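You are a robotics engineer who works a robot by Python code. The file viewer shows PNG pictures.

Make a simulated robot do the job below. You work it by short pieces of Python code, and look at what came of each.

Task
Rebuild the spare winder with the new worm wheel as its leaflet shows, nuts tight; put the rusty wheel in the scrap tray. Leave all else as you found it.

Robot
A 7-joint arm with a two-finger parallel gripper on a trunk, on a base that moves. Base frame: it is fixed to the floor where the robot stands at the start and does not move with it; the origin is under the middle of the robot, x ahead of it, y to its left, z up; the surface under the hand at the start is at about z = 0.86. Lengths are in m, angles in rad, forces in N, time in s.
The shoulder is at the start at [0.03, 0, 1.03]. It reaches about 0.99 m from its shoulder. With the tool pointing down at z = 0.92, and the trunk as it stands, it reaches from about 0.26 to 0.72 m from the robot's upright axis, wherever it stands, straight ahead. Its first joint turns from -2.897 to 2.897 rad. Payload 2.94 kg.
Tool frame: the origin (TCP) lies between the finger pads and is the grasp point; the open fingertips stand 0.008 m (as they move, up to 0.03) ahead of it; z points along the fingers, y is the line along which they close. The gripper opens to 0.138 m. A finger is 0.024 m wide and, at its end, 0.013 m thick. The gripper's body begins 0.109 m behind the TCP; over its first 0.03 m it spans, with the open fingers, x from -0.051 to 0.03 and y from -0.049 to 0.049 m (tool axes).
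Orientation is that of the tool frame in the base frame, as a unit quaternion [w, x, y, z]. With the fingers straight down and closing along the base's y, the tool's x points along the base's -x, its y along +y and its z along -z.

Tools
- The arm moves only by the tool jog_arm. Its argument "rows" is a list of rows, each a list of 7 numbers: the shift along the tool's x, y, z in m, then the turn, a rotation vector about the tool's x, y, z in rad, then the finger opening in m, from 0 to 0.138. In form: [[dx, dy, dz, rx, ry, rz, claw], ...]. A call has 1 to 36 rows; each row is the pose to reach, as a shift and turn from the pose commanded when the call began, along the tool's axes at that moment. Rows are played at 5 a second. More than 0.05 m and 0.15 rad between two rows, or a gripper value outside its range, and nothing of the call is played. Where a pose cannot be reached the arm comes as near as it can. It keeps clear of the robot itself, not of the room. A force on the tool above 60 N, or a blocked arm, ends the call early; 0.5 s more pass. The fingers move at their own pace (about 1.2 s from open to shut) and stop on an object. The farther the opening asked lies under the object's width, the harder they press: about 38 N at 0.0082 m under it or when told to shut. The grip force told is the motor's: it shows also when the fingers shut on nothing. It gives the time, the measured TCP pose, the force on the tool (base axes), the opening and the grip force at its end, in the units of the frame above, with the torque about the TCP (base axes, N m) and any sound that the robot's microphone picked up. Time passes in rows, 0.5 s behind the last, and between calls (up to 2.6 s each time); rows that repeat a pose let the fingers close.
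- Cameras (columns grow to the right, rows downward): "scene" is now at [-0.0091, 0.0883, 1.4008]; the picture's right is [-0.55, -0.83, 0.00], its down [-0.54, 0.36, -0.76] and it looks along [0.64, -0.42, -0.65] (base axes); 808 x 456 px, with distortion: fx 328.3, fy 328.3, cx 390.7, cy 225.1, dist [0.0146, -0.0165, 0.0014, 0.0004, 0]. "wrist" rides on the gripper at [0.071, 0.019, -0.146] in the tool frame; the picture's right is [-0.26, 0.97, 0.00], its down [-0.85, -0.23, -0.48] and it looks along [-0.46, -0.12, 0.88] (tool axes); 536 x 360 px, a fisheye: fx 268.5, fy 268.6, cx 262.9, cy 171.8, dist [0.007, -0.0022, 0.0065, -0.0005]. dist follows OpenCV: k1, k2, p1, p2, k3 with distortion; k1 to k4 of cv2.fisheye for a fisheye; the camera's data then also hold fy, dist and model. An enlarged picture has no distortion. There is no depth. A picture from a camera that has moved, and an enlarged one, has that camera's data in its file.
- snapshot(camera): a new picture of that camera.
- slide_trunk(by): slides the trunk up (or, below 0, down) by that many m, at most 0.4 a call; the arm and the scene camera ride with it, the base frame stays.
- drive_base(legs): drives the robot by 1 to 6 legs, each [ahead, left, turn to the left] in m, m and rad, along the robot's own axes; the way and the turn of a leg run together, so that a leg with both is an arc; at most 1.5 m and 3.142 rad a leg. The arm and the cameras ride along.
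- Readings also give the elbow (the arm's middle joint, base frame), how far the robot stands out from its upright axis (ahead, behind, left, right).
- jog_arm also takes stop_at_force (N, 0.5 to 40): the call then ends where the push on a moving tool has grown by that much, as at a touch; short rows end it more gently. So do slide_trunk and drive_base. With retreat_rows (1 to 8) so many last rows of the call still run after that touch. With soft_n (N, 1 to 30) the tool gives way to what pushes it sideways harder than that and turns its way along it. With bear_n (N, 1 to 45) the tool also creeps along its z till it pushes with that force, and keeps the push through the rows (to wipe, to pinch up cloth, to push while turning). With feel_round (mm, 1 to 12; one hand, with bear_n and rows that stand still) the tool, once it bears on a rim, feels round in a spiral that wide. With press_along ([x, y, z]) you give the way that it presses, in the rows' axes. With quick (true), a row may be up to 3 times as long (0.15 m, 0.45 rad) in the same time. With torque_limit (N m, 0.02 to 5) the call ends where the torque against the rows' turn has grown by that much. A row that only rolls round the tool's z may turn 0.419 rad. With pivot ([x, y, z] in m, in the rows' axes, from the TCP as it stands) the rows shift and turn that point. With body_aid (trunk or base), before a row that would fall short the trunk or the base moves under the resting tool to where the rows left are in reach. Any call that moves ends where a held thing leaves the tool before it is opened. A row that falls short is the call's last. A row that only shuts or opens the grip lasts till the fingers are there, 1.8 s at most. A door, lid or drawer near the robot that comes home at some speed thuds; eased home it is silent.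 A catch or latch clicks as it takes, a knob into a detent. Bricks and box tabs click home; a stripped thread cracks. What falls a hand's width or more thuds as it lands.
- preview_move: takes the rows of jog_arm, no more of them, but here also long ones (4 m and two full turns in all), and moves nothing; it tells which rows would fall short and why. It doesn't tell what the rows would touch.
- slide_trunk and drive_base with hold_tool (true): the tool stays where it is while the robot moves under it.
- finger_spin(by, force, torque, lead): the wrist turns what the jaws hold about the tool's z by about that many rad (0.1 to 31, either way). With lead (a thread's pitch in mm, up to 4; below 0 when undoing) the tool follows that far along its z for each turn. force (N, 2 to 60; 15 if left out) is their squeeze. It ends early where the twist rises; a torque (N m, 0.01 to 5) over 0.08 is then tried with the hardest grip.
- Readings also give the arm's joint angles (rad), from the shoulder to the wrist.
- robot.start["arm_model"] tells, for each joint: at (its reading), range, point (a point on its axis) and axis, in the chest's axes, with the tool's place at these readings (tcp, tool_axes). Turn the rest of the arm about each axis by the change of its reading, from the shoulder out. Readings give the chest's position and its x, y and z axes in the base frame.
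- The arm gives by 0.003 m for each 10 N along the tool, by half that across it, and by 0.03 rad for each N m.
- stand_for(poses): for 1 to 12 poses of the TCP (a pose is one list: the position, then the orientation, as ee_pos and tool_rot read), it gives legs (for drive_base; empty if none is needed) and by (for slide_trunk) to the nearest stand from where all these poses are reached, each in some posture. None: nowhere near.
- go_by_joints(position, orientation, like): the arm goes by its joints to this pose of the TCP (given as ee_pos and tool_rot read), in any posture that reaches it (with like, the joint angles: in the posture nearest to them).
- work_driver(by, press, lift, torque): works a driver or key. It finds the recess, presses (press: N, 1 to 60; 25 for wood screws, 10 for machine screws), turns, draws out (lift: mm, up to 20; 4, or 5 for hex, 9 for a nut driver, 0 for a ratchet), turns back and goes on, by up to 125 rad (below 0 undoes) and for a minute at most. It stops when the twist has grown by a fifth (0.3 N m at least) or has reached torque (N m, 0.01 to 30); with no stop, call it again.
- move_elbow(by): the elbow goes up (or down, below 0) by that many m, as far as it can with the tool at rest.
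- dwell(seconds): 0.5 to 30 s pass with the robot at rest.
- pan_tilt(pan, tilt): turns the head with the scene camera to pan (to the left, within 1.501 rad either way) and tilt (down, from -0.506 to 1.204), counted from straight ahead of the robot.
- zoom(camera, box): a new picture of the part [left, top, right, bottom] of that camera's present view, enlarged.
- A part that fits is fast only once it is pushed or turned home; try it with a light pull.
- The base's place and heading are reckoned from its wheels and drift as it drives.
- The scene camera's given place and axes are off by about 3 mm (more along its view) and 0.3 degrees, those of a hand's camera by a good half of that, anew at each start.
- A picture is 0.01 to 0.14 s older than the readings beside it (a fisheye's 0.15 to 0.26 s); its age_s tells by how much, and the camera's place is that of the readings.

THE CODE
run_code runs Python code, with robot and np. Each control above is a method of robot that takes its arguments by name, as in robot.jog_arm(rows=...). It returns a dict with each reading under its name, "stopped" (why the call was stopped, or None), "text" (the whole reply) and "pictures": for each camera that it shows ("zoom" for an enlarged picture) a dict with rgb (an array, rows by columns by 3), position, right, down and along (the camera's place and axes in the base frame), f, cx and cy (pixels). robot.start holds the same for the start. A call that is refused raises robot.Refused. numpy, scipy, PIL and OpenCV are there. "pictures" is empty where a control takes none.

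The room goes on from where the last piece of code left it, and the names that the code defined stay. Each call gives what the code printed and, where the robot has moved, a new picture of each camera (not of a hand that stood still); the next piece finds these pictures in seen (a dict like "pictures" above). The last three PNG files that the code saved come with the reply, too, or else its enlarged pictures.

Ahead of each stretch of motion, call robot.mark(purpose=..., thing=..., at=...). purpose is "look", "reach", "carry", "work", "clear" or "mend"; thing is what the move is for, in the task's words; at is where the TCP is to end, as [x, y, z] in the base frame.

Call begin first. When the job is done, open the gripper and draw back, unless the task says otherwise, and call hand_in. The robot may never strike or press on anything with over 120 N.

Request:
begin()

```text
The code runs in /workdir/runs/start0.
time_s: 0.0
ee_pos: [0.4166, -0.1791, 1.1171]
tool_rot: [0.0, 0.0, 1.0, 0.0]
force: [0.5, -0.4, -0.6]
ft_torque: [-0.03, 0.01, -0.03]
opening: 0.1378
finger_force: 0.0
joint angles: [0.03, 0.12, -0.454, 1.545, 0.052, 1.489, -0.483]
elbow: [0.1025, -0.0175, 1.3828]
trunk travel left (down, up): [-0.25, 0.204]
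robot x, y, heading: [-0.0006, 0.001, -0.007]
stands out: [0.467, 0.283, 0.283, 0.283]
chest position: [-0.0005, 0.0012, 1.0304]
chest axes: [[1.0, 0.0, 0.0], [0.0, 1.0, 0.0], [0.0, 0.0, 1.0]]
head pan, tilt: [-0.583, 0.702]
at 0 s; pictures: scene, wrist
```

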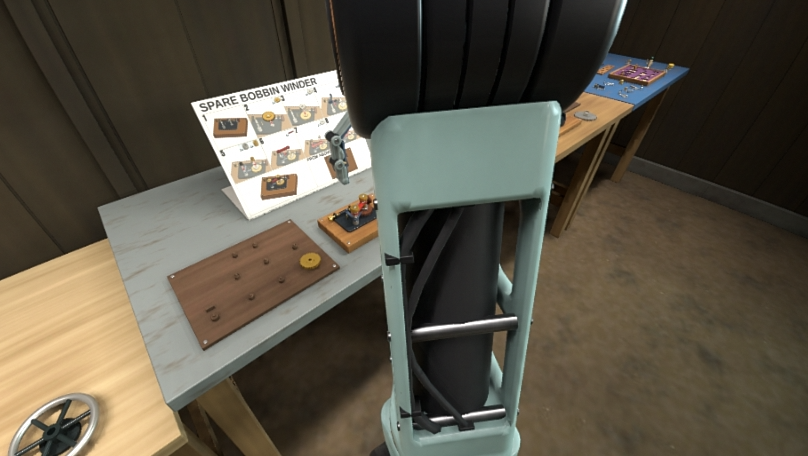

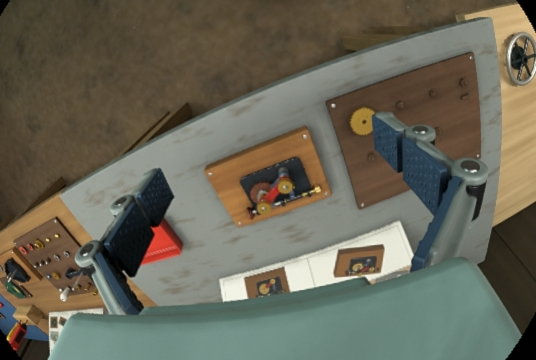

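```python
from PIL import Image
import cv2
def sv(p,name):
    Image.fromarray(p['rgb']).save(name)
print(robot.start.keys())
print(robot.start['arm_model'])
z=robot.zoom(camera='scene',box=[185,60,385,220]); print(z['text']); sv(z['pictures']['zoom'],'a.png')
z=robot.zoom(camera='scene',box=[300,170,400,260]); sv(z['pictures']['zoom'],'b.png')
z=robot.zoom(camera='wrist',box=[195,115,345,235]); sv(z['pictures']['zoom'],'c.png')
print({k:(v if k!='rgb' else v.shape) for k,v in z['pictures']['zoom'].items()})
```

```text
dict_keys(['stopped', 'text', 'time_s', 'ee_pos', 'tool_rot', 'force', 'ft_torque', 'opening', 'finger_force', 'joint angles', 'elbow', 'trunk travel left (down, up)', 'robot x, y, heading', 'stands out', 'chest position', 'chest axes', 'head pan, tilt', 'pictures', 'arm_model'])
{'at': [0.02897, 0.12095, -0.45291, 1.54409, 0.05288, 1.48842, -0.48346], 'range': [[-2.86234, 2.86234], [-1.46608, 2.05949], [-2.56563, 2.56563], [0.03491, 2.56563], [-2.86234, 2.86234], [-2.00713, 2.00713], [-3.00197, 3.00197]], 'point': [[0.03, 0.0, -0.14], [0.03, 0.0, 0.0], [0.043, -0.0004, 0.1072], [0.1035, -0.0171, 0.3537], [0.2057, -0.0687, 0.3785], [0.4157, -0.1789, 0.359], [0.4157, -0.1789, 0.289]], 'axis': [[0.0, 0.0, -1.0], [0.0289, 0.9996, 0.0], [0.1206, -0.0035, 0.9927], [0.4603, 0.8862, -0.0528], [0.8825, -0.4632, -0.0819], [0.4648, 0.8854, 0.0], [0.0003, -0.0002, -1.0]], 'slides': [False, False, False, False, False, False, False], 'tcp': [0.4157, -0.179, 0.087], 'tool_axes': [[-1.0, -0.0001, -0.0003], [-0.0001, 1.0, -0.0002], [0.0003, -0.0002, -1.0]]}
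2.84 times; it has an f, cx and cy of its own
{'position': array([ 0.3449, -0.1602,  1.2626]), 'right': array([2.619e-01, 9.651e-01, 3.000e-04]), 'down': array([ 0.849 , -0.2306,  0.4755]), 'along': array([ 0.4589, -0.1243, -0.8797]), 'f': 916.3, 'cx': 241.1, 'cy': 256.0, 'age_s': 0.18, 'rgb': (536, 536, 3)}
at 0 s; pictures: a.png, b.png, c.png
```

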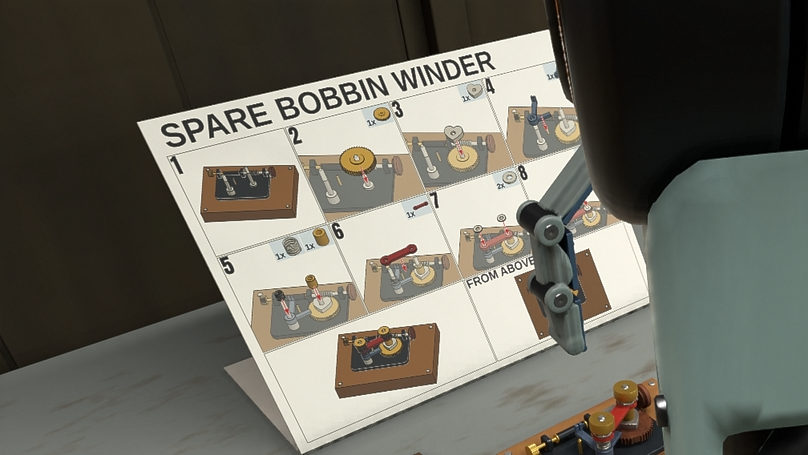

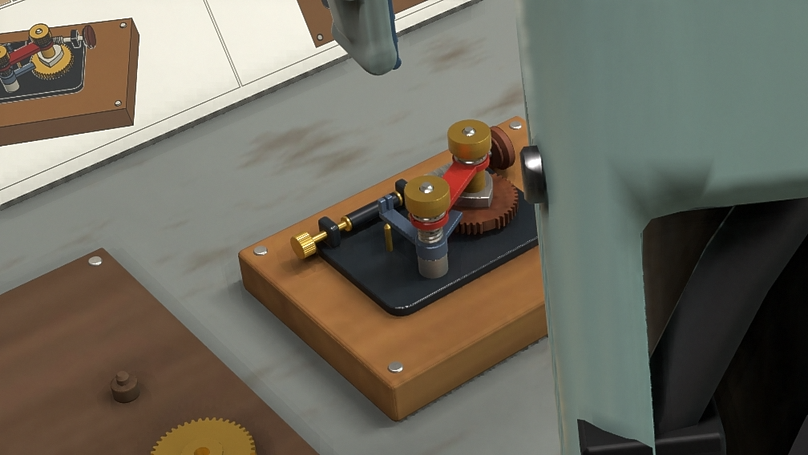

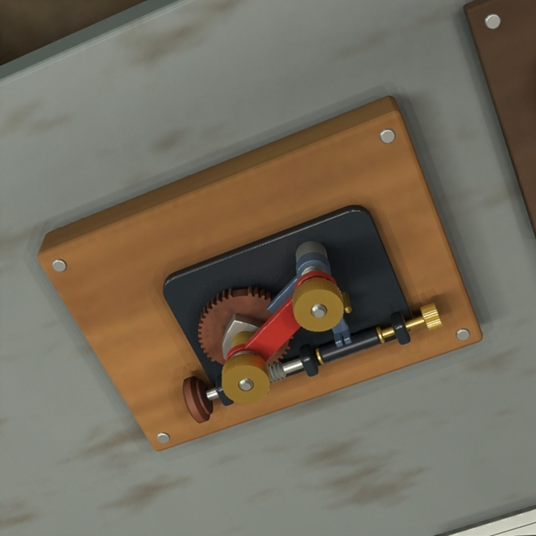

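```python
z=robot.zoom(camera='scene',box=[205,90,300,145]); sv(z['pictures']['zoom'],'a.png')
z=robot.zoom(camera='scene',box=[275,75,370,130]); sv(z['pictures']['zoom'],'b.png')
z=robot.zoom(camera='scene',box=[215,125,320,185]); sv(z['pictures']['zoom'],'c.png')
```

```text
at 0 s; pictures: a.png, b.png, c.png
```

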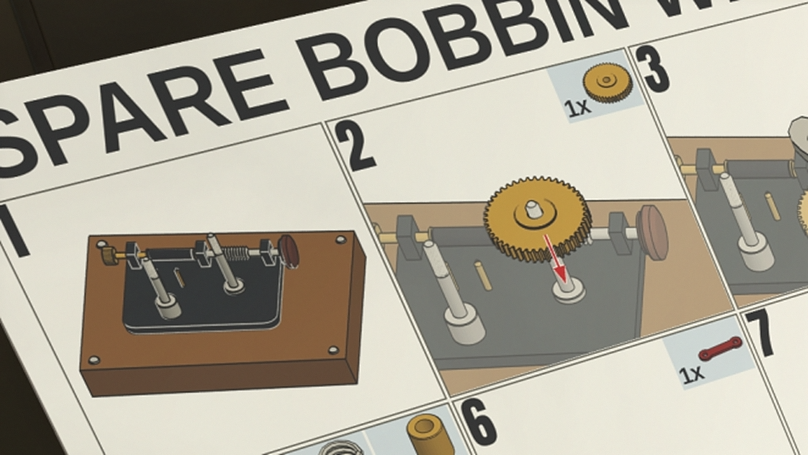

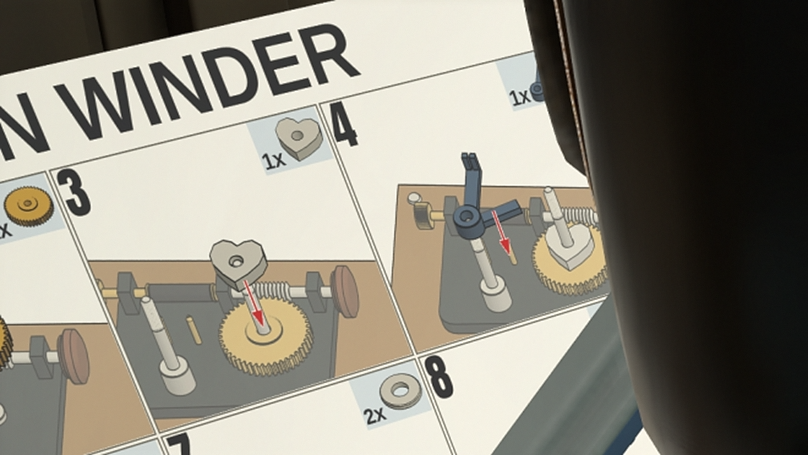

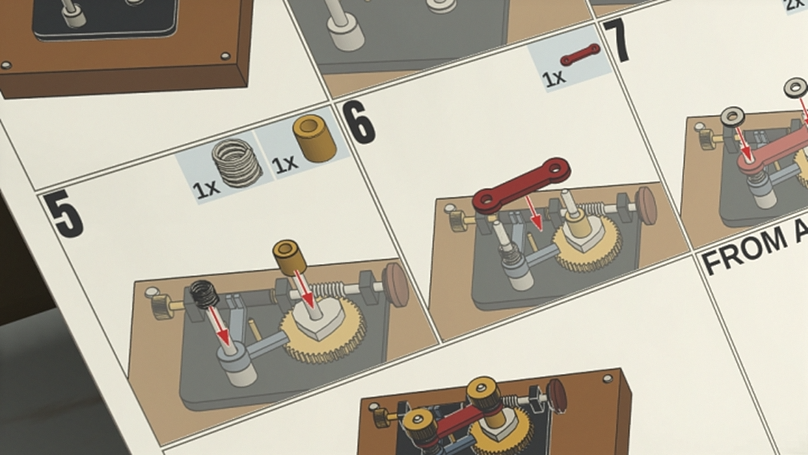

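```python
z=robot.zoom(camera='scene',box=[160,210,350,355]); sv(z['pictures']['zoom'],'a.png')
z=robot.zoom(camera='wrist',box=[215,215,415,315]); sv(z['pictures']['zoom'],'b.png')
z=robot.zoom(camera='wrist',box=[320,40,490,215]); sv(z['pictures']['zoom'],'c.png')
```

```text
at 0 s; pictures: a.png, b.png, c.png
```

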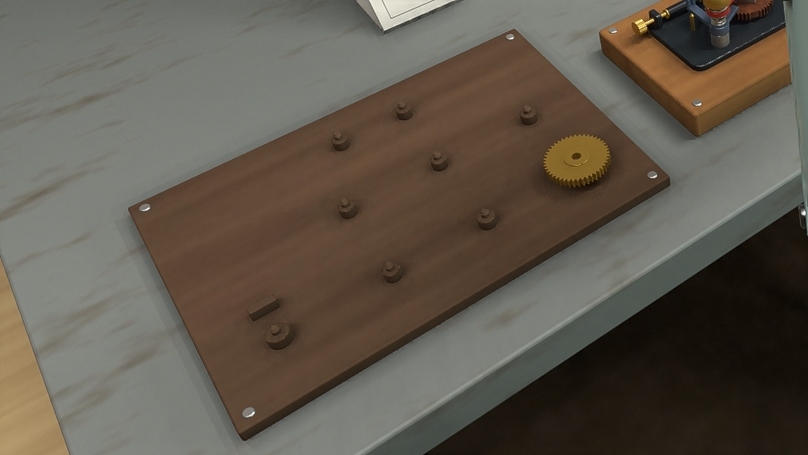

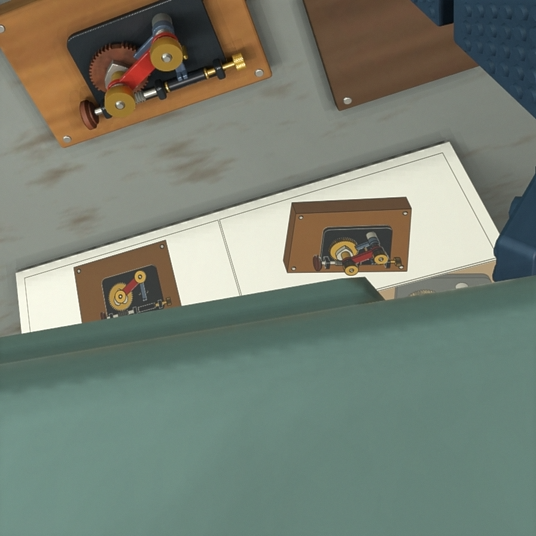

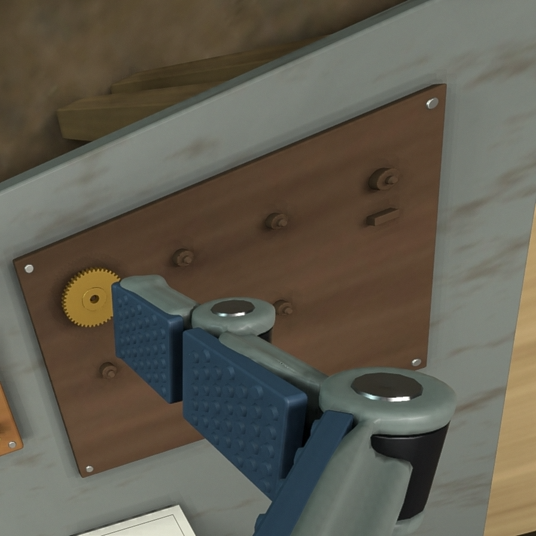

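```python
def ray(p,u,v):
    d=p['along']+p['right']*(u-p['cx'])/p['f']+p['down']*(v-p['cy'])/p['f']
    return np.array(p['position']),d/np.linalg.norm(d)
def tri(*obs):
    A=np.zeros((3,3));b=np.zeros(3);R=[]
    for p,u,v in obs:
        o,d=ray(p,u,v);M=np.eye(3)-np.outer(d,d);A+=M;b+=M@o;R.append((o,M))
    x=np.linalg.solve(A,b)
    return x,[round(float(np.linalg.norm(M@(x-o)))*1000,2) for o,M in R]
def onz(p,u,v,z):
    o,d=ray(p,u,v);return o+d*(z-o[2])/d[2]
def proj(p,X):
    d=np.array(X)-p['position']
    return np.array([p['cx']+p['f']*(d@p['right'])/(d@p['along']),p['cy']+p['f']*(d@p['down'])/(d@p['along'])])
def Z(cam,box,name=None):
    p=robot.zoom(camera=cam,box=[float(b) for b in box])['pictures']['zoom']
    if name: sv(p,name)
    return p
np.set_printoptions(precision=4,suppress=True)
S1=Z('scene',[325,187,392,235],'a.png')
W1=Z('wrist',[240,158,325,222],'b.png')
W2=Z('wrist',[120,195,200,275],'c.png')
for p in (S1,W1): print({k:(v if k!='rgb' else v.shape) for k,v in p.items()})
```

```text
{'position': array([-0.0091,  0.0883,  1.4008]), 'right': array([-0.5508, -0.8346,  0.    ]), 'down': array([-0.5383,  0.3553, -0.7642]), 'along': array([ 0.6378, -0.4209, -0.645 ]), 'f': 3110.2, 'cx': 708.8, 'cy': 361.1, 'age_s': 0.04, 'rgb': (455, 808, 3)}
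{'position': array([ 0.3449, -0.1602,  1.2626]), 'right': array([0.2619, 0.9651, 0.0003]), 'down': array([ 0.849 , -0.2306,  0.4755]), 'along': array([ 0.4589, -0.1243, -0.8797]), 'f': 1649.1, 'cx': 142.7, 'cy': 152.2, 'age_s': 0.18, 'rgb': (536, 536, 3)}
at 0 s; pictures: a.png, b.png, c.png
```

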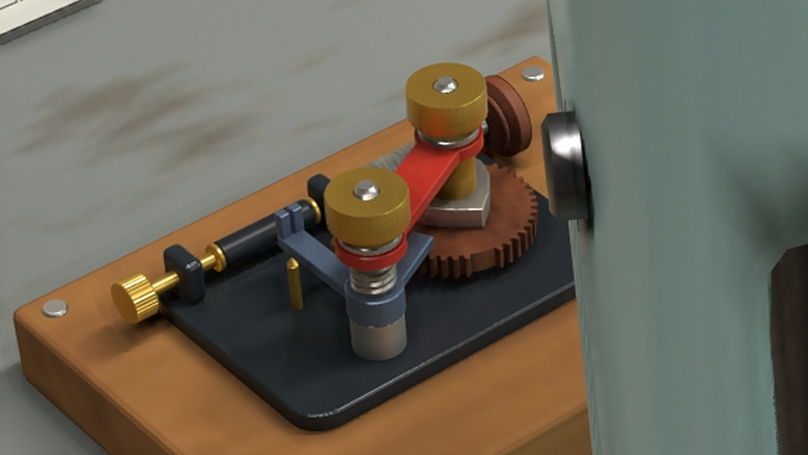

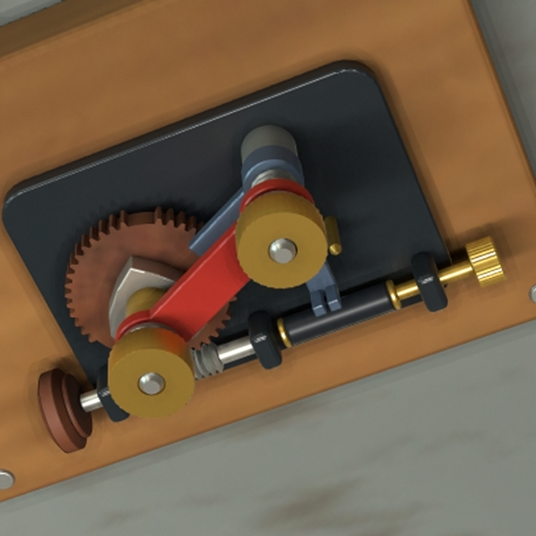

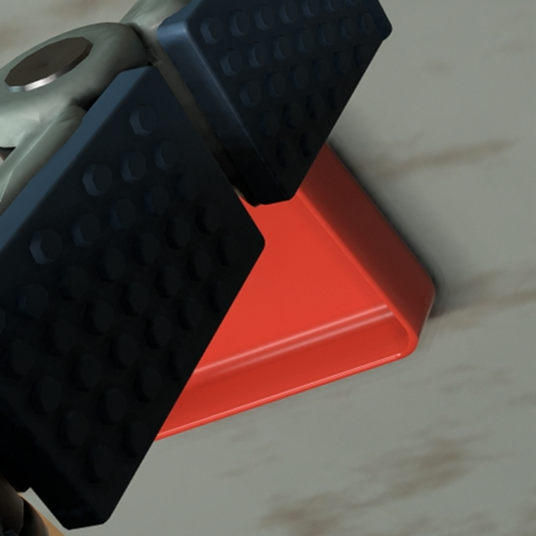

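```python
print('studA(lever)',tri((S1,366,188),(W1,283,251)))
print('studB(wheel)',tri((S1,445,83),(W1,151,384)))
print('screw far left',tri((S1,55,307),(W1,540,293)))
print('screw far right',tri((S1,532,73),(W1,3,480)))
print('pin top',tri((S1,292,261),(W1,335,249)))
S2=Z('scene',[240,215,345,280],'a.png')
S3=Z('scene',[180,250,290,335],'b.png')
W3=Z('wrist',[335,75,480,175],'c.png')
```

```text
studA(lever) (array([ 0.5493, -0.1805,  0.9377]), [1.54, 1.54])
studB(wheel) (array([ 0.5787, -0.2199,  0.9368]), [1.75, 1.75])
screw far left (array([ 0.6162, -0.1191,  0.8817]), [1.41, 1.41])
screw far right (array([ 0.6418, -0.2817,  0.8796]), [1.95, 1.95])
pin top (array([ 0.5741, -0.1697,  0.9029]), [1.69, 1.69])
at 0 s; pictures: a.png, b.png, c.png
```

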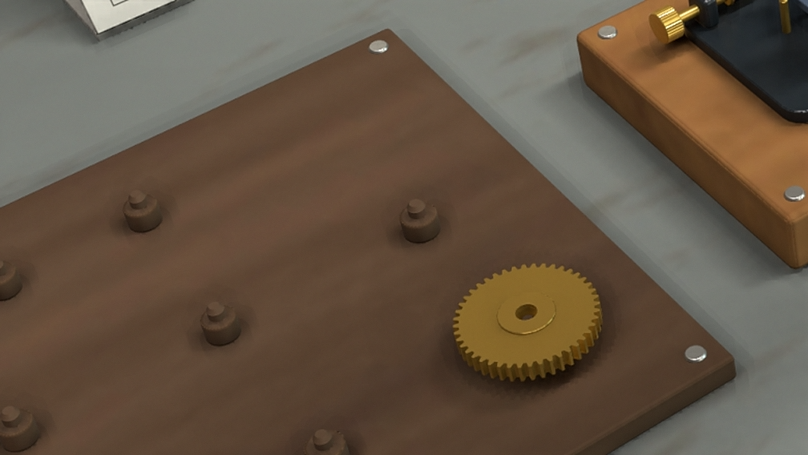

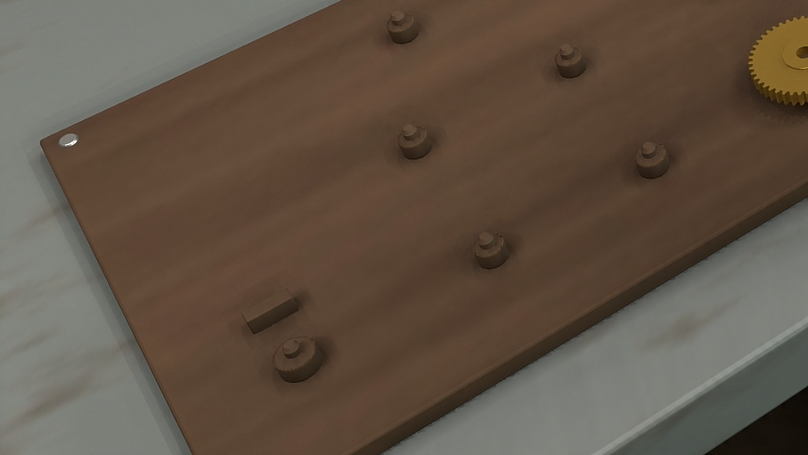

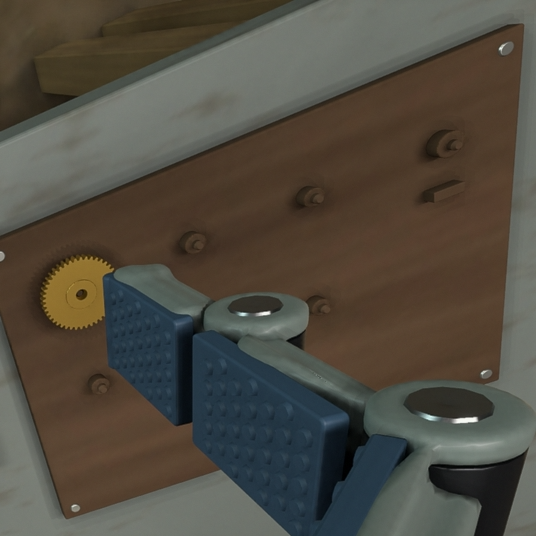

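```python
print('newwheel',tri((S2,526,311),(W3,82,294)))
print('peg near wheel',tri((S2,416,204),(W3,99,387)))
print('screw',tri((S2,378,46),(W3,75,508)))
print('screw',tri((S3,68,140),(W3,486,374)))
print('p',tri((S3,648,148),(W3,197,244)))
print('p',tri((S3,485,238),(W3,317,198)))
print('p',tri((S3,409,130),(W3,325,307)))
print('lever peg',tri((S3,292,346),(W3,454,145)))
for nm,p,u,v in [('a',S2,416,204),('b',S2,137,195),('c',S2,215,308),('c',S3,565,49),('d',S3,397,15),('e',S3,409,130),('f',S3,648,148),('g',S3,485,238),('h',S3,292,346)]:
    print(nm,onz(p,u,v,0.881))
for u,v in [(244,315),(290,289),(297,297),(252,323)]: print(onz(S3,u,v,0.877))
```

```text
newwheel (array([ 0.4993, -0.0395,  0.8857]), [1.11, 1.11])
peg near wheel (array([ 0.5696, -0.0306,  0.8792]), [2.39, 2.39])
screw (array([ 0.6729, -0.0515,  0.8667]), [0.94, 0.94])
screw (array([0.6303, 0.2188, 0.8702]), [0.2, 0.2])
p (array([0.4888, 0.0296, 0.8806]), [1.5, 1.5])
p (array([0.4793, 0.0942, 0.8815]), [1.14, 1.14])
p (array([0.5482, 0.1044, 0.8816]), [1.07, 1.07])
lever peg (array([0.4691, 0.1629, 0.8819]), [0.74, 0.74])
a [ 0.5704 -0.0291  0.881 ]
b [0.6252 0.0461 0.881 ]
c [0.5599 0.0405 0.881 ]
c [0.5601 0.041  0.881 ]
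d [0.6181 0.0933 0.881 ]
e [0.5502 0.105  0.881 ]
f [0.4901 0.0305 0.881 ]
g [0.4811 0.0948 0.881 ]
h [0.4708 0.1635 0.881 ]
[0.4975 0.1756 0.877 ]
[0.5004 0.1597 0.877 ]
[0.4953 0.1583 0.877 ]
[0.4924 0.1739 0.877 ]
at 0 s; pictures: none, as the robot has not moved
```

```python
L=Z('scene',[185,60,385,220])
# leaflet plane from corners
c_bl=onz(L,303,452,0.861); print(c_bl)
c_b2=onz(L,650,302,0.861); print(c_b2)
ul=(c_b2-c_bl);ul/=np.linalg.norm(ul);print(ul)
# top-left corner: on the plane through c_bl perpendicular to ul
o,d=ray(L,137,122);t=((c_bl-o)@ul)/(d@ul);c_tl=o+t*d;print(c_tl)
vl=c_tl-c_bl;H=np.linalg.norm(vl);vl/=H;print(H,vl)
def rect(p,o,u,v,u0,u1,v0,v1,res):
    us=np.arange(u0,u1,res);vs=np.arange(v1,v0,-res)
    U,V=np.meshgrid(us,vs);X=o+U[...,None]*u+V[...,None]*v-p['position']
    zz=X@p['along'];mx=p['cx']+p['f']*(X@p['right'])/zz;my=p['cy']+p['f']*(X@p['down'])/zz
    return cv2.remap(p['rgb'],mx.astype('f4'),my.astype('f4'),cv2.INTER_CUBIC)
La=Z('scene',[195,95,300,160]);Lb=Z('scene',[265,75,370,140]);Lc=Z('scene',[210,125,320,190])
Image.fromarray(rect(La,c_bl,ul,vl,0,0.2,H-0.13,H-0.025,0.0002)).save('a.png')
Image.fromarray(rect(Lb,c_bl,ul,vl,0.17,0.38,H-0.13,H-0.025,0.0002)).save('b.png')
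Image.fromarray(rect(Lc,c_bl,ul,vl,0,0.22,H-0.22,H-0.11,0.0002)).save('c.png')
```

```text
[0.7486 0.0293 0.861 ]
[ 0.8061 -0.3756  0.861 ]
[ 0.1407 -0.9901  0.    ]
[0.9097 0.0522 1.1187]
0.3047492975799002 [0.5287 0.0751 0.8455]
at 0 s; pictures: a.png, b.png, c.png
```

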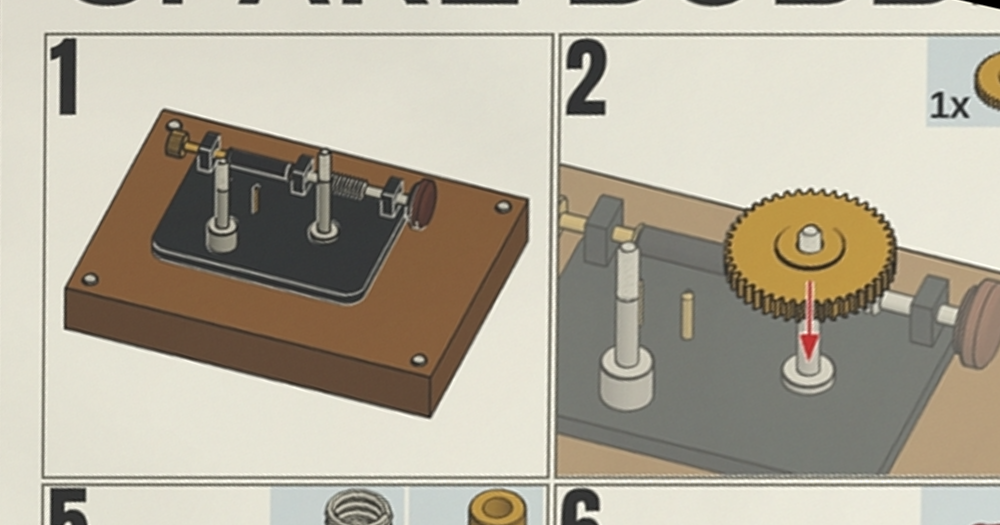

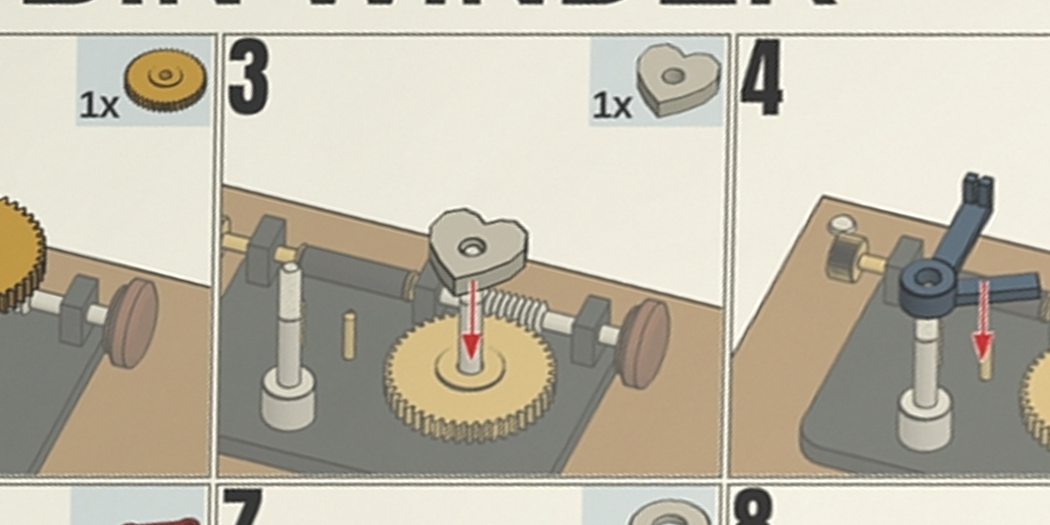

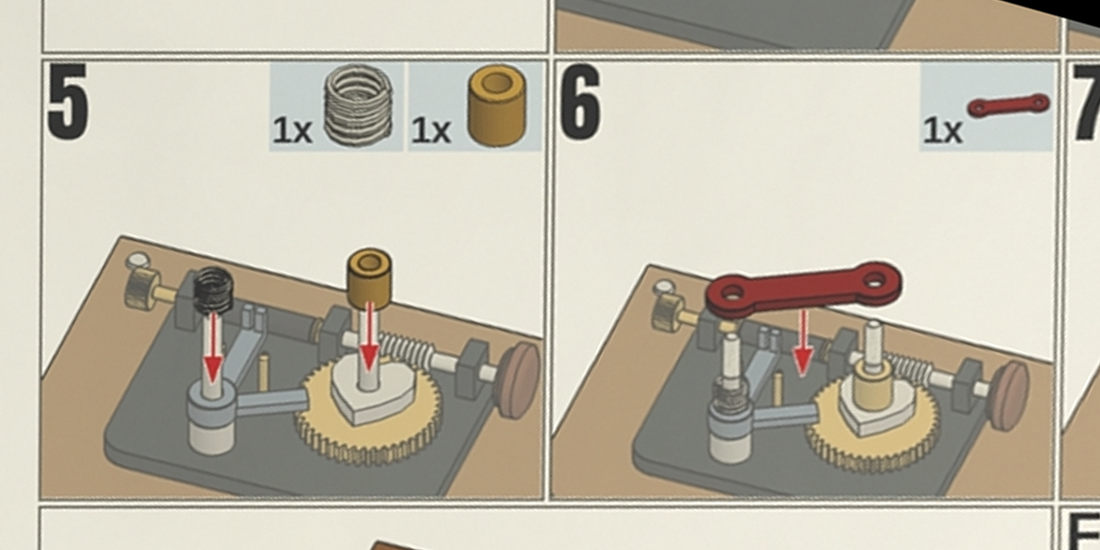

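```python
from scipy.spatial.transform import Rotation as Rot, Slerp
def q2R(q): return Rot.from_quat([q[1],q[2],q[3],q[0]]).as_matrix()
def Ryaw(y): return Rot.from_rotvec([0,0,y]).as_matrix()@np.diag([-1.,1,-1])
ST={'r':robot.start,'claw':0.138}
LOG=[]
def pos(): return np.array(ST['r']['ee_pos'],float)
def Rm(): return q2R(ST['r']['tool_rot'])
def yaw_of(R): return float(np.arctan2(-R[0,1],R[1,1]))
def tilt_of(R): return R[:2,2]
def rep(r,tag=''):
    ST['r']=r; LOG.append((tag,{k:v for k,v in r.items() if k!='pictures'}))
    R=q2R(r['tool_rot'])
    print(tag,'t',r['time_s'],'p',np.array(r['ee_pos']),'yaw %.4f'%yaw_of(R),'tilt',tilt_of(R),'F',r['force'],'T',r['ft_torque'],'op',r['opening'],'ff',r['finger_force'],'stop:',r['stopped'])
    return r
def rows_for(pts,yaw=None,claw=None,step=0.03,astep=0.12,blend=0.02,hold=0,turn=(0,1),clawspan=(0,1),R1=None,p0=None,R0=None,nmin=1):
    p0=pos() if p0 is None else p0; R0=Rm() if R0 is None else R0
    P=[p0]+[np.array(p,float) for p in pts]
    # polyline with rounded corners
    Q=[P[0]]
    for i in range(1,len(P)-1):
        a=P[i]-P[i-1];b=P[i+1]-P[i];la=np.linalg.norm(a);lb=np.linalg.norm(b)
        d=min(blend,la*0.5,lb*0.5)
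        if d<1e-5: Q.append(P[i]);continue
        s=P[i]-a/la*d;e=P[i]+b/lb*d
        for t in np.linspace(0,1,9): Q.append((1-t)**2*s+2*t*(1-t)*P[i]+t*t*e)
    Q.append(P[-1]);Q=np.array(Q)
    s=np.r_[0,np.cumsum(np.linalg.norm(np.diff(Q,axis=0),axis=1)+1e-9)];Ltot=s[-1]
    if R1 is None: R1=R0 if yaw is None else Ryaw(yaw)
    rv=Rot.from_matrix(R0.T@R1).as_rotvec();ang=np.linalg.norm(rv)
    n=int(max(nmin,np.ceil(1.3*Ltot/step),np.ceil(1.3*ang/astep/(turn[1]-turn[0]))))
    c0=ST['claw'];c1=c0 if claw is None else claw
    while True:
        rows=[]
        for k in range(1,n+1):
            t=k/n; e=0.45*t+0.55*(3*t*t-2*t**3)
            p=np.array([np.interp(e*Ltot,s,Q[:,j]) for j in range(3)])
            w=np.clip((e-turn[0])/(turn[1]-turn[0]),0,1); wc=np.clip((e-clawspan[0])/(clawspan[1]-clawspan[0]),0,1)
            rows.append(list(R0.T@(p-p0))+list(rv*w)+[c0+(c1-c0)*wc])
        A=np.array([[0]*7]+rows)
        if np.linalg.norm(np.diff(A[:,:3],axis=0),axis=1).max()<0.049 and np.linalg.norm(np.diff(A[:,3:6],axis=0),axis=1).max()<0.148: break
        n+=1
    rows+= [rows[-1]]*hold
    return [[float(x) for x in r] for r in rows],c1
def go(pts,yaw=None,claw=None,tag='go',kw={},**k):
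    rows,c1=rows_for(pts,yaw,claw,**k)
    assert len(rows)<=36,len(rows)
    r=robot.jog_arm(rows=rows,**kw); ST['claw']=c1
    return rep(r,tag)
def wfull():
    return robot.snapshot(camera='wrist')['pictures']['wrist']
CAMP=np.array([0.071,0.019,-0.146])
def fish(p,X):
    d=np.array(X)-p['position'];x,y,z=d@p['right'],d@p['down'],d@p['along']
    r=np.hypot(x,y);th=np.arctan2(r,z);k=[0.007,-0.0022,0.0065,-0.0005]
    td=th*(1+k[0]*th**2+k[1]*th**4+k[2]*th**6+k[3]*th**8)
    return np.array([262.9+268.5*td*x/max(r,1e-9),171.8+268.6*td*y/max(r,1e-9)])
def WZ(X,half=45,name=None):
    p=wfull();u,v=fish(p,X)
    u=np.clip(u,half,536-half);v=np.clip(v,half,360-half)
    z=Z('wrist',[u-half,v-half,u+half,v+half],name); z['ee']=pos(); z['R']=Rm(); z['op']=ST['r']['opening']; return z
def SZ(X,half=35,name=None):
    p=robot.snapshot(camera='scene')['pictures']['scene'];u,v=proj(p,X)
    z=Z('scene',[u-half*1.77,v-half,u+half*1.77,v+half],name); return z
A0=np.array([0.5493,-0.1805,0.9377]);B0=np.array([0.5787,-0.2199,0.9368])
for w in (W1,W2,W3): w['ee']=pos();w['R']=Rm()
tgt=[A0[0],A0[1],1.005]
rows,_=rows_for([tgt],yaw=-0.93,claw=0.04)
print(robot.preview_move(rows=rows)['text'])
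robot.mark(purpose='reach',thing='nut on the lever stud',at=tgt)
r=go([tgt],yaw=-0.93,claw=0.04)
print(r['text'])
W4=WZ((A0+B0)/2-[0,0,0.015],55,'a.png')
S4=SZ(A0+[0,0,0.01],35,'b.png')
```

```text
every row is in reach
go t 2.7 p [ 0.5488 -0.1798  1.0047] yaw -0.9309 tilt [-0.0045  0.    ] F [0.1, 0.4, 1.1] T [-0.01, -0.03, -0.01] op 0.0396 ff 0.0 stop: None
time_s: 2.7
ee_pos: [0.5488, -0.1798, 1.0047]
tool_rot: [-0.002, 0.449, 0.894, -0.001]
force: [0.1, 0.4, 1.1]
ft_torque: [-0.01, -0.03, -0.01]
opening: 0.0396
finger_force: 0.0
joint angles: [-0.002, 0.545, -0.518, 1.316, 0.264, 1.351, 0.419]
elbow: [0.2423, -0.0151, 1.3222]
joints allow a turn about the tool's z of: [2.967, -3.665]
trunk travel left (down, up): [-0.25, 0.204]
robot x, y, heading: [-0.0006, 0.001, -0.007]
stands out: [0.606, 0.283, 0.283, 0.283]
chest position: [-0.0007, 0.0012, 1.0304]
chest axes: [[1.0, 0.0, 0.0002], [0.0, 1.0, 0.0], [-0.0002, 0.0, 1.0]]
head pan, tilt: [-0.583, 0.702]
at 3 s; pictures: scene, wrist, a.png, b.png
```

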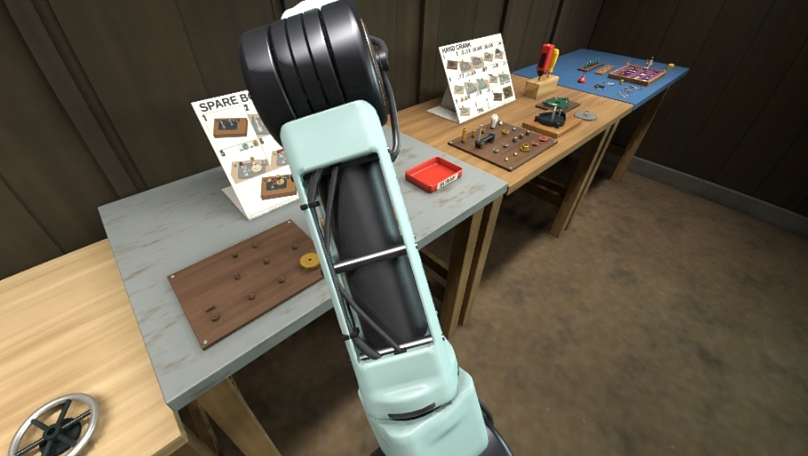

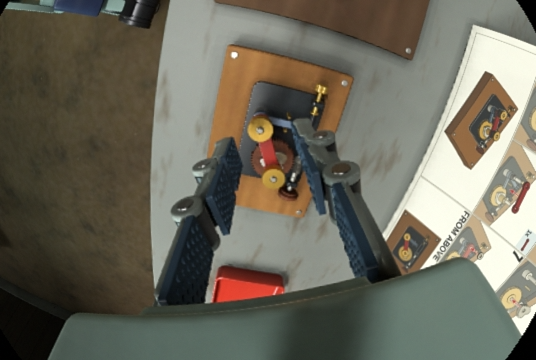

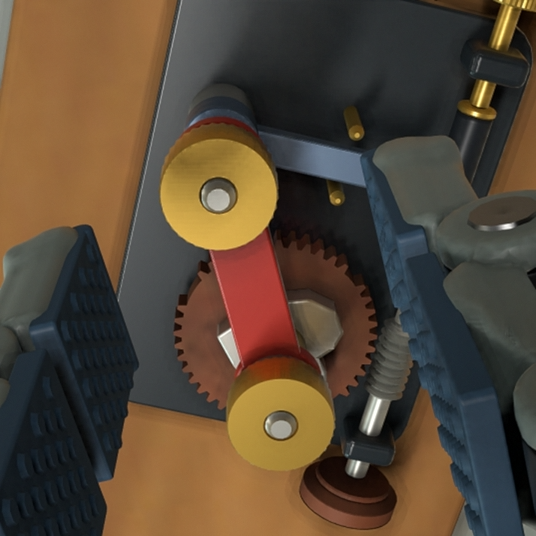

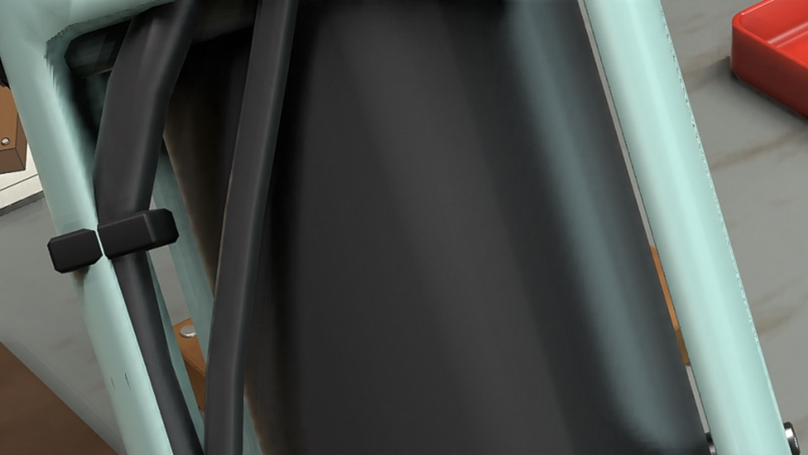

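```python
a=Z('wrist',[385,205,445,275],'a.png')
b=Z('wrist',[430,160,536,300],'b.png')
ST1=Z('scene',[395,150,475,198],'c.png')
print({k:(v if k!='rgb' else v.shape) for k,v in W4.items()})
print('A',tri((W4,218,197),(W1,283,251)),tri((W4,218,197),(S1,366,188)))
print('B',tri((W4,281,425),(W1,151,384)),tri((W4,281,425),(S1,445,83)))
```

```text
{'position': array([ 0.5221, -0.1113,  1.1506]), 'right': array([ 0.9302,  0.3671, -0.003 ]), 'down': array([ 0.324 , -0.817 ,  0.4771]), 'along': array([ 0.1726, -0.4449, -0.8788]), 'f': 1251.1, 'cx': 229.8, 'cy': 389.7, 'age_s': 0.189, 'rgb': (536, 536, 3), 'ee': array([ 0.5488, -0.1798,  1.0047]), 'R': array([[-0.5971,  0.8021, -0.0045],
       [ 0.8021,  0.5971,  0.    ],
       [ 0.0027, -0.0036, -1.    ]]), 'op': 0.0396}
A (array([ 0.547, -0.182,  0.94 ]), [0.67, 0.67]) (array([ 0.5476, -0.1803,  0.9407]), [2.06, 2.06])
B (array([ 0.5752, -0.2208,  0.9403]), [0.54, 0.54]) (array([ 0.5752, -0.2183,  0.9416]), [2.13, 2.13])
at 3 s; pictures: a.png, b.png, c.png
```

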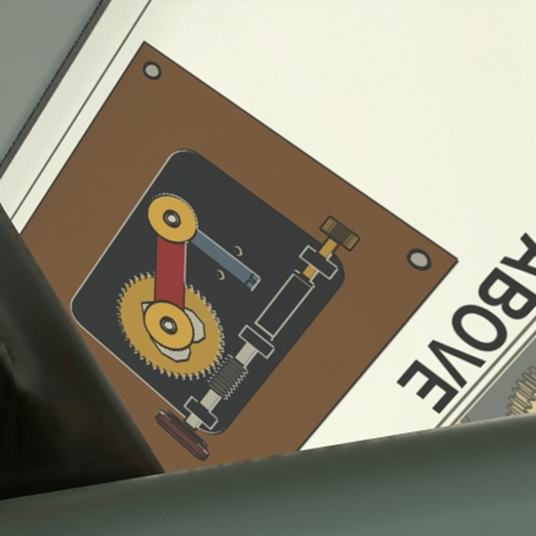

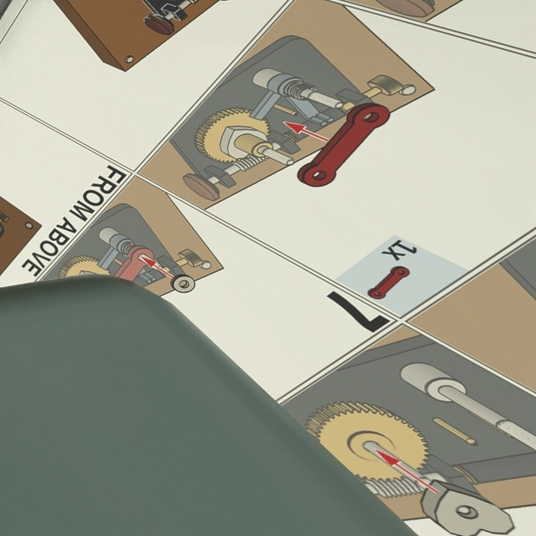

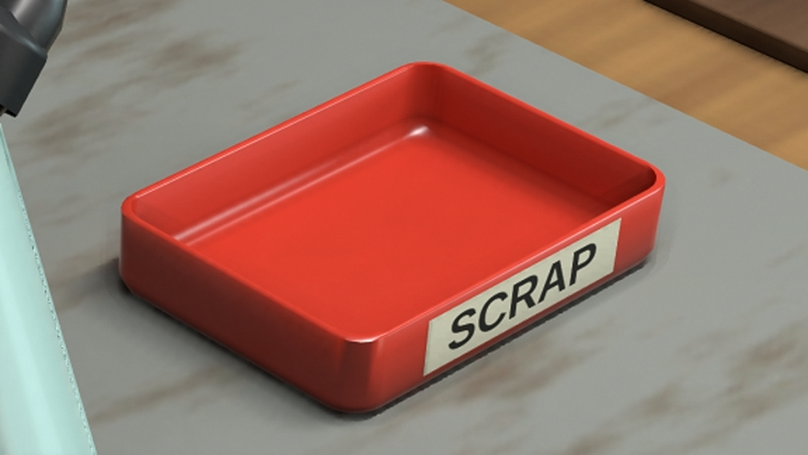

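```python
def show(p,name,box=None,scale=1,marks=[],grid=None):
    im=p['rgb']
    x0=y0=0
    if box is not None:
        x0,y0,x1,y1=[int(b) for b in box]; im=im[max(y0,0):y1,max(x0,0):x1]; x0=max(x0,0);y0=max(y0,0)
    im=cv2.resize(im,None,fx=scale,fy=scale,interpolation=cv2.INTER_CUBIC).copy()
    for m in marks:
        m=np.array(m,float)
        if m.ndim==1:
            c=((m[0]-x0+0.5)*scale-0.5,(m[1]-y0+0.5)*scale-0.5)
            cv2.drawMarker(im,(int(round(c[0])),int(round(c[1]))),(0,255,0),cv2.MARKER_CROSS,9,1)
        else:
            pts=((m-[x0,y0]+0.5)*scale-0.5)
            for q in pts: cv2.circle(im,(int(round(q[0])),int(round(q[1]))),1,(0,255,0),-1)
    if name: Image.fromarray(im).save(name)
    return im
Wa=WZ([0.547,-0.182,0.94],25,'a.png')
Wb=WZ([0.5752,-0.2208,0.94],25)
Wf=Z('wrist',[205,110,335,240],'c.png')
Image.fromarray(np.hstack([Wa['rgb'],Wb['rgb']])).save('a.png')
WS=[Z('wrist',[u-20,v-20,u+20,v+20]) for u,v in [(234,54),(346,83),(300,212),(407,51)]]
Image.fromarray(np.vstack([np.hstack([WS[0]['rgb'],WS[1]['rgb']]),np.hstack([WS[2]['rgb'],WS[3]['rgb']])])).save('b.png')
print(Wa['f'],Wf['f'])
```

```text
1999.5 1060.3
at 3 s; pictures: c.png, a.png, b.png
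```

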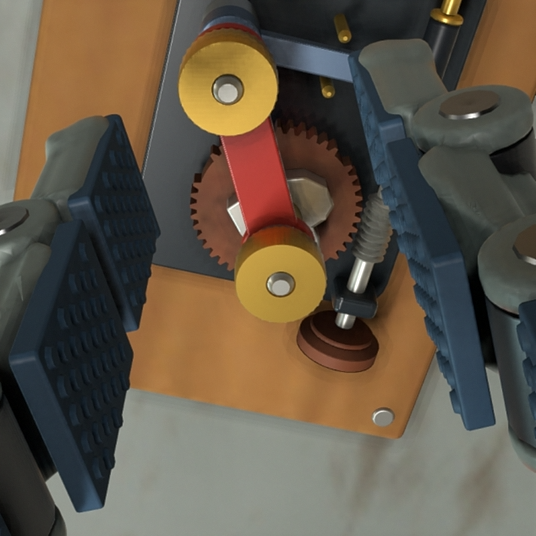

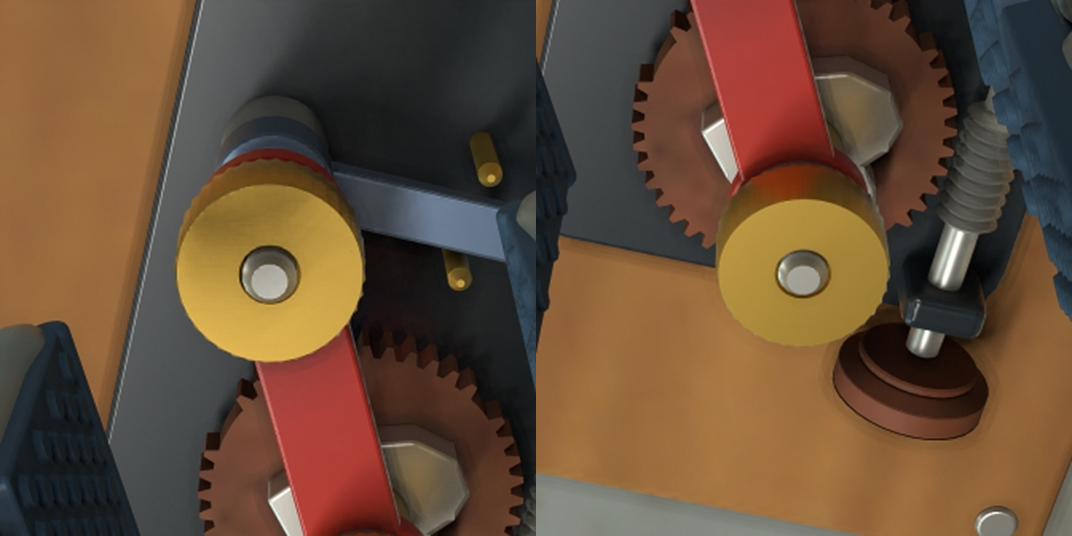

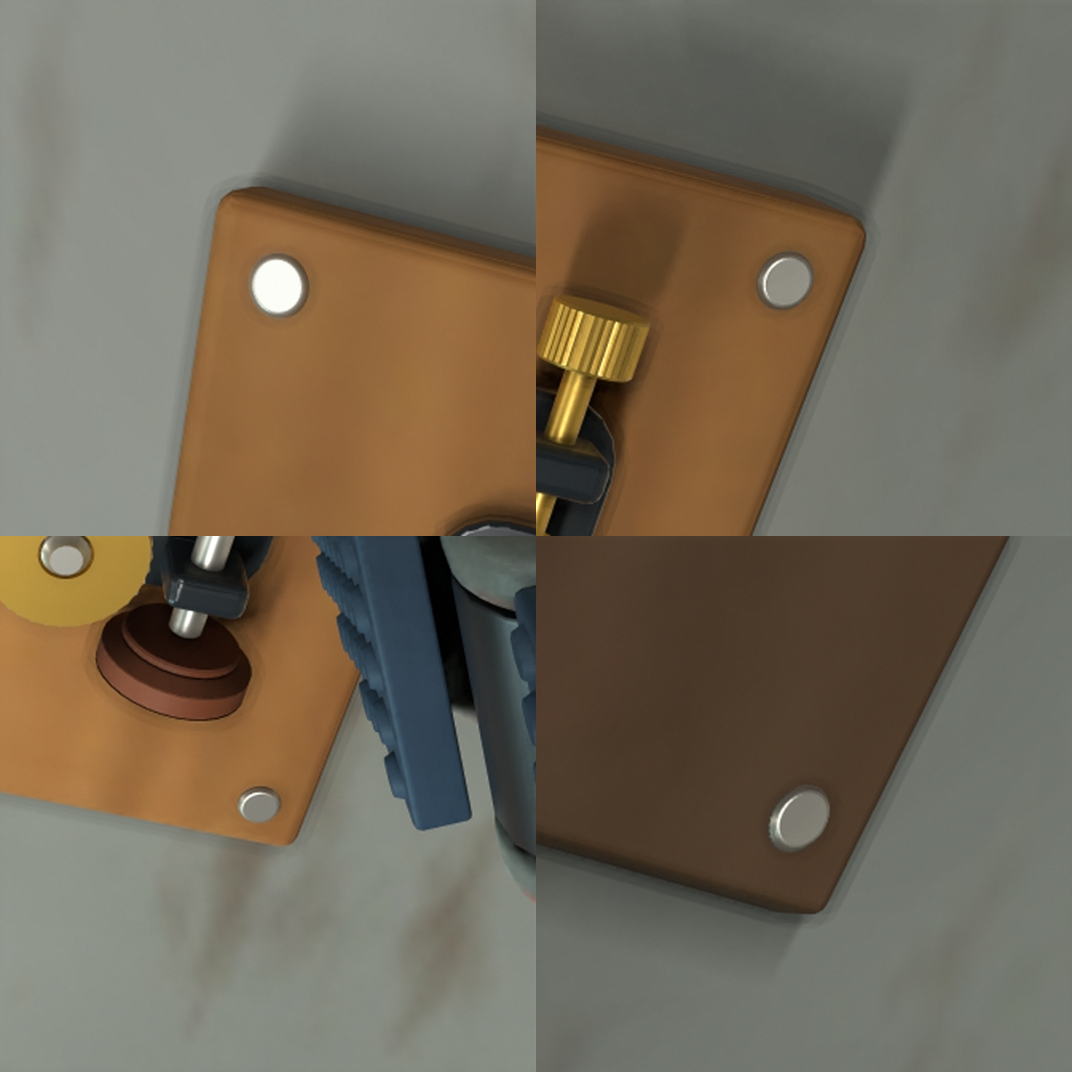

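```python
from scipy.optimize import least_squares
def mk(p,f,cx,cy):
    q={k:p[k] for k in ('position','right','down','along')};q.update(f=f,cx=cx,cy=cy);return q
W0z=mk(W1,916.3,241.1,256.0)
OBS=[]  # (cam, view id, pic, u, v, feature, sigma px)
def ob(cam,vid,p,u,v,n,s=1.0): OBS.append((cam,vid,mk(p,p['f'],p['cx'],p['cy']),u,v,n,s))
for n,u,v in [('NL',388,135.5),('FL',462.5,334),('NR',59,265.5),('FR',163,437.5),('bNR',492.5,21.5)]: ob('w',0,W0z,u,v,n)
ob('w',0,W1,282.5,251.5,'A');ob('w',0,W1,151,384,'B')
ob('w',0,W3,82,294,'NW');ob('w',0,W3,75,508,'bFR');ob('w',0,W3,486,374,'bFL');ob('w',0,W3,506,48,'bNL')
for n,u,v in [('A',366,187),('B',445,82),('FL',55,306),('FR',532,72)]: ob('s',0,S1,u,v,n,1.5)
for n,u,v in [('FL',607,31),('NL',794,192),('bFR',378,45),('bNR',695,352),('NW',526,311)]: ob('s',0,S2,u,v,n,1.5)
ob('s',0,S3,68,139,'bFL',1.5)
ob('w',1,Wa,268.5,279,'A');ob('w',1,Wb,802-536,279,'B')
ob('w',1,WS[0],278.5,286,'NL');ob('w',1,WS[1],786-536,280,'FL');ob('w',1,WS[2],260,806-536,'FR');ob('w',1,WS[3],802-536,819-536,'bFR')
CAL={'w':np.zeros(6),'s':np.zeros(6)};PTS={}
def corr(p,d):
    R=np.array([p['right'],p['down'],p['along']]).T
    U,_,Vt=np.linalg.svd(R);R=U@Vt
    R2=R@Rot.from_rotvec(d[3:]).as_matrix()
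    q=dict(p);q['position']=np.array(p['position'])+R@d[:3];q['right'],q['down'],q['along']=R2.T
    return q
def bundle(verbose=True,sp=0.0002,sr=0.0005):
    names=sorted({o[5] for o in OBS}); vids=sorted({(o[0],o[1]) for o in OBS},key=str)
    x0=[np.zeros(12),np.zeros(6*len(vids))]
    for n in names:
        if n in PTS: x0.append(PTS[n])
        else:
            oo=[(o[2],o[3],o[4]) for o in OBS if o[5]==n]
            x0.append(tri(*oo)[0] if len(oo)>1 else onz(*oo[0],0.88))
    x0=np.concatenate(x0);nv=len(vids)
    def res(x):
        out=[x[0:3]/0.0012,x[3:6]/0.002,x[6:9]/0.003,x[9:12]/0.004]
        dv=x[12:12+6*nv].reshape(-1,6);out.append((dv/np.r_[[sp]*3,[sr]*3]).ravel())
        X=x[12+6*nv:].reshape(-1,3)
        out.append((X[:,2]-0.89)/0.1)
        for c,vid,p,u,v,n,s in OBS:
            d=(x[0:6] if c=='w' else x[6:12])+dv[vids.index((c,vid))]
            out.append((proj(corr(p,d),X[names.index(n)])-[u,v])/s)
        return np.concatenate(out)
    s=least_squares(res,x0,x_scale=0.001);x=s.x
    C=np.linalg.inv(s.jac.T@s.jac);sd=np.sqrt(np.diag(C))
    CAL['w']=x[:6];CAL['s']=x[6:12];CAL['dv']={v:x[12+6*i:18+6*i] for i,v in enumerate(vids)}
    for i,n in enumerate(names): PTS[n]=x[12+6*nv+3*i:15+6*nv+3*i]
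    if verbose:
        print('cost',2*s.cost,'n',len(OBS));print('w',x[:6]*1000,sd[:6]*1000);print('s',x[6:12]*1000)
        for i,n in enumerate(names): print(n,PTS[n],sd[12+6*nv+3*i:15+6*nv+3*i]*1000)
        rr=res(x)[-2*len(OBS):].reshape(-1,2)
        for o,e in zip(OBS,rr):
            if np.abs(e).max()>2: print('big',o[0],o[1],o[5],e)
bundle()
def cw(p): return corr(p,CAL['w'])
def cs(p): return corr(p,CAL['s'])
# fingers in the tool frame
RC=np.array([W1['right'],W1['down'],W1['along']])@np.diag([-1.,1,-1])
print(RC, np.diag([-1.,1,-1])@(W1['position']-np.array(robot.start['ee_pos'])))
def intool(p):
    q=mk(p,p['f'],p['cx'],p['cy']);q['position']=CAMP.copy();q['right'],q['down'],q['along']=RC
    q=cw(q);q['rgb']=p['rgb'];return q
T=intool(Wf)
for u,v,xx in [(120,116,0.012),(160,232,-0.012),(350,57,0.012),(381,178,-0.012)]:
    o,d=ray(T,u,v);print(o+d*(xx-o[0])/d[0], o+d*(0.029-o[2])/d[2])
```

```text
cost 9.304912075128923 n 27
w [-1.4181  0.71    0.7852 -2.2986 -0.9041 -0.2798] [0.7011 0.8822 1.0722 1.5102 1.5977 1.7733]
s [ 2.3511 -1.4676 -1.5834  2.0618  3.8872  0.6533]
A [ 0.5458 -0.1834  0.9437] [0.547  0.5677 1.5654]
B [ 0.5736 -0.222   0.9441] [0.5891 0.5515 1.5782]
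FL [ 0.6116 -0.1224  0.8887] [0.7597 0.7185 1.869 ]
FR [ 0.6353 -0.283   0.8881] [0.8297 0.758  1.8919]
NL [ 0.5012 -0.1385  0.8882] [0.5565 0.6591 1.7135]
NR [ 0.5236 -0.2982  0.89  ] [ 47.8198  36.6322 100.    ]
NW [ 0.4984 -0.0438  0.8891] [1.0122 0.9237 2.1077]
bFL [0.6292 0.2131 0.8734] [1.8045 2.0168 2.5643]
bFR [ 0.6677 -0.056   0.8738] [1.1213 0.9528 2.1457]
bNL [0.4256 0.1692 0.89  ] [ 21.5192  88.9399 100.    ]
bNR [ 0.4683 -0.0849  0.8732] [0.8097 0.8169 2.0795]
[[-0.2619  0.9651 -0.0003]
 [-0.849  -0.2306 -0.4755]
 [-0.4589 -0.1243  0.8797]] [ 0.0717  0.0189 -0.1455]
[ 0.012  -0.0195  0.0255] [ 0.0108 -0.0203  0.029 ]
[-0.012  -0.0199  0.0271] [-0.0129 -0.0203  0.029 ]
[0.012  0.0208 0.0252] [0.0107 0.0209 0.029 ]
[-0.012   0.0214  0.0272] [-0.0128  0.0215  0.029 ]
at 3 s; pictures: none, as the robot has not moved
```

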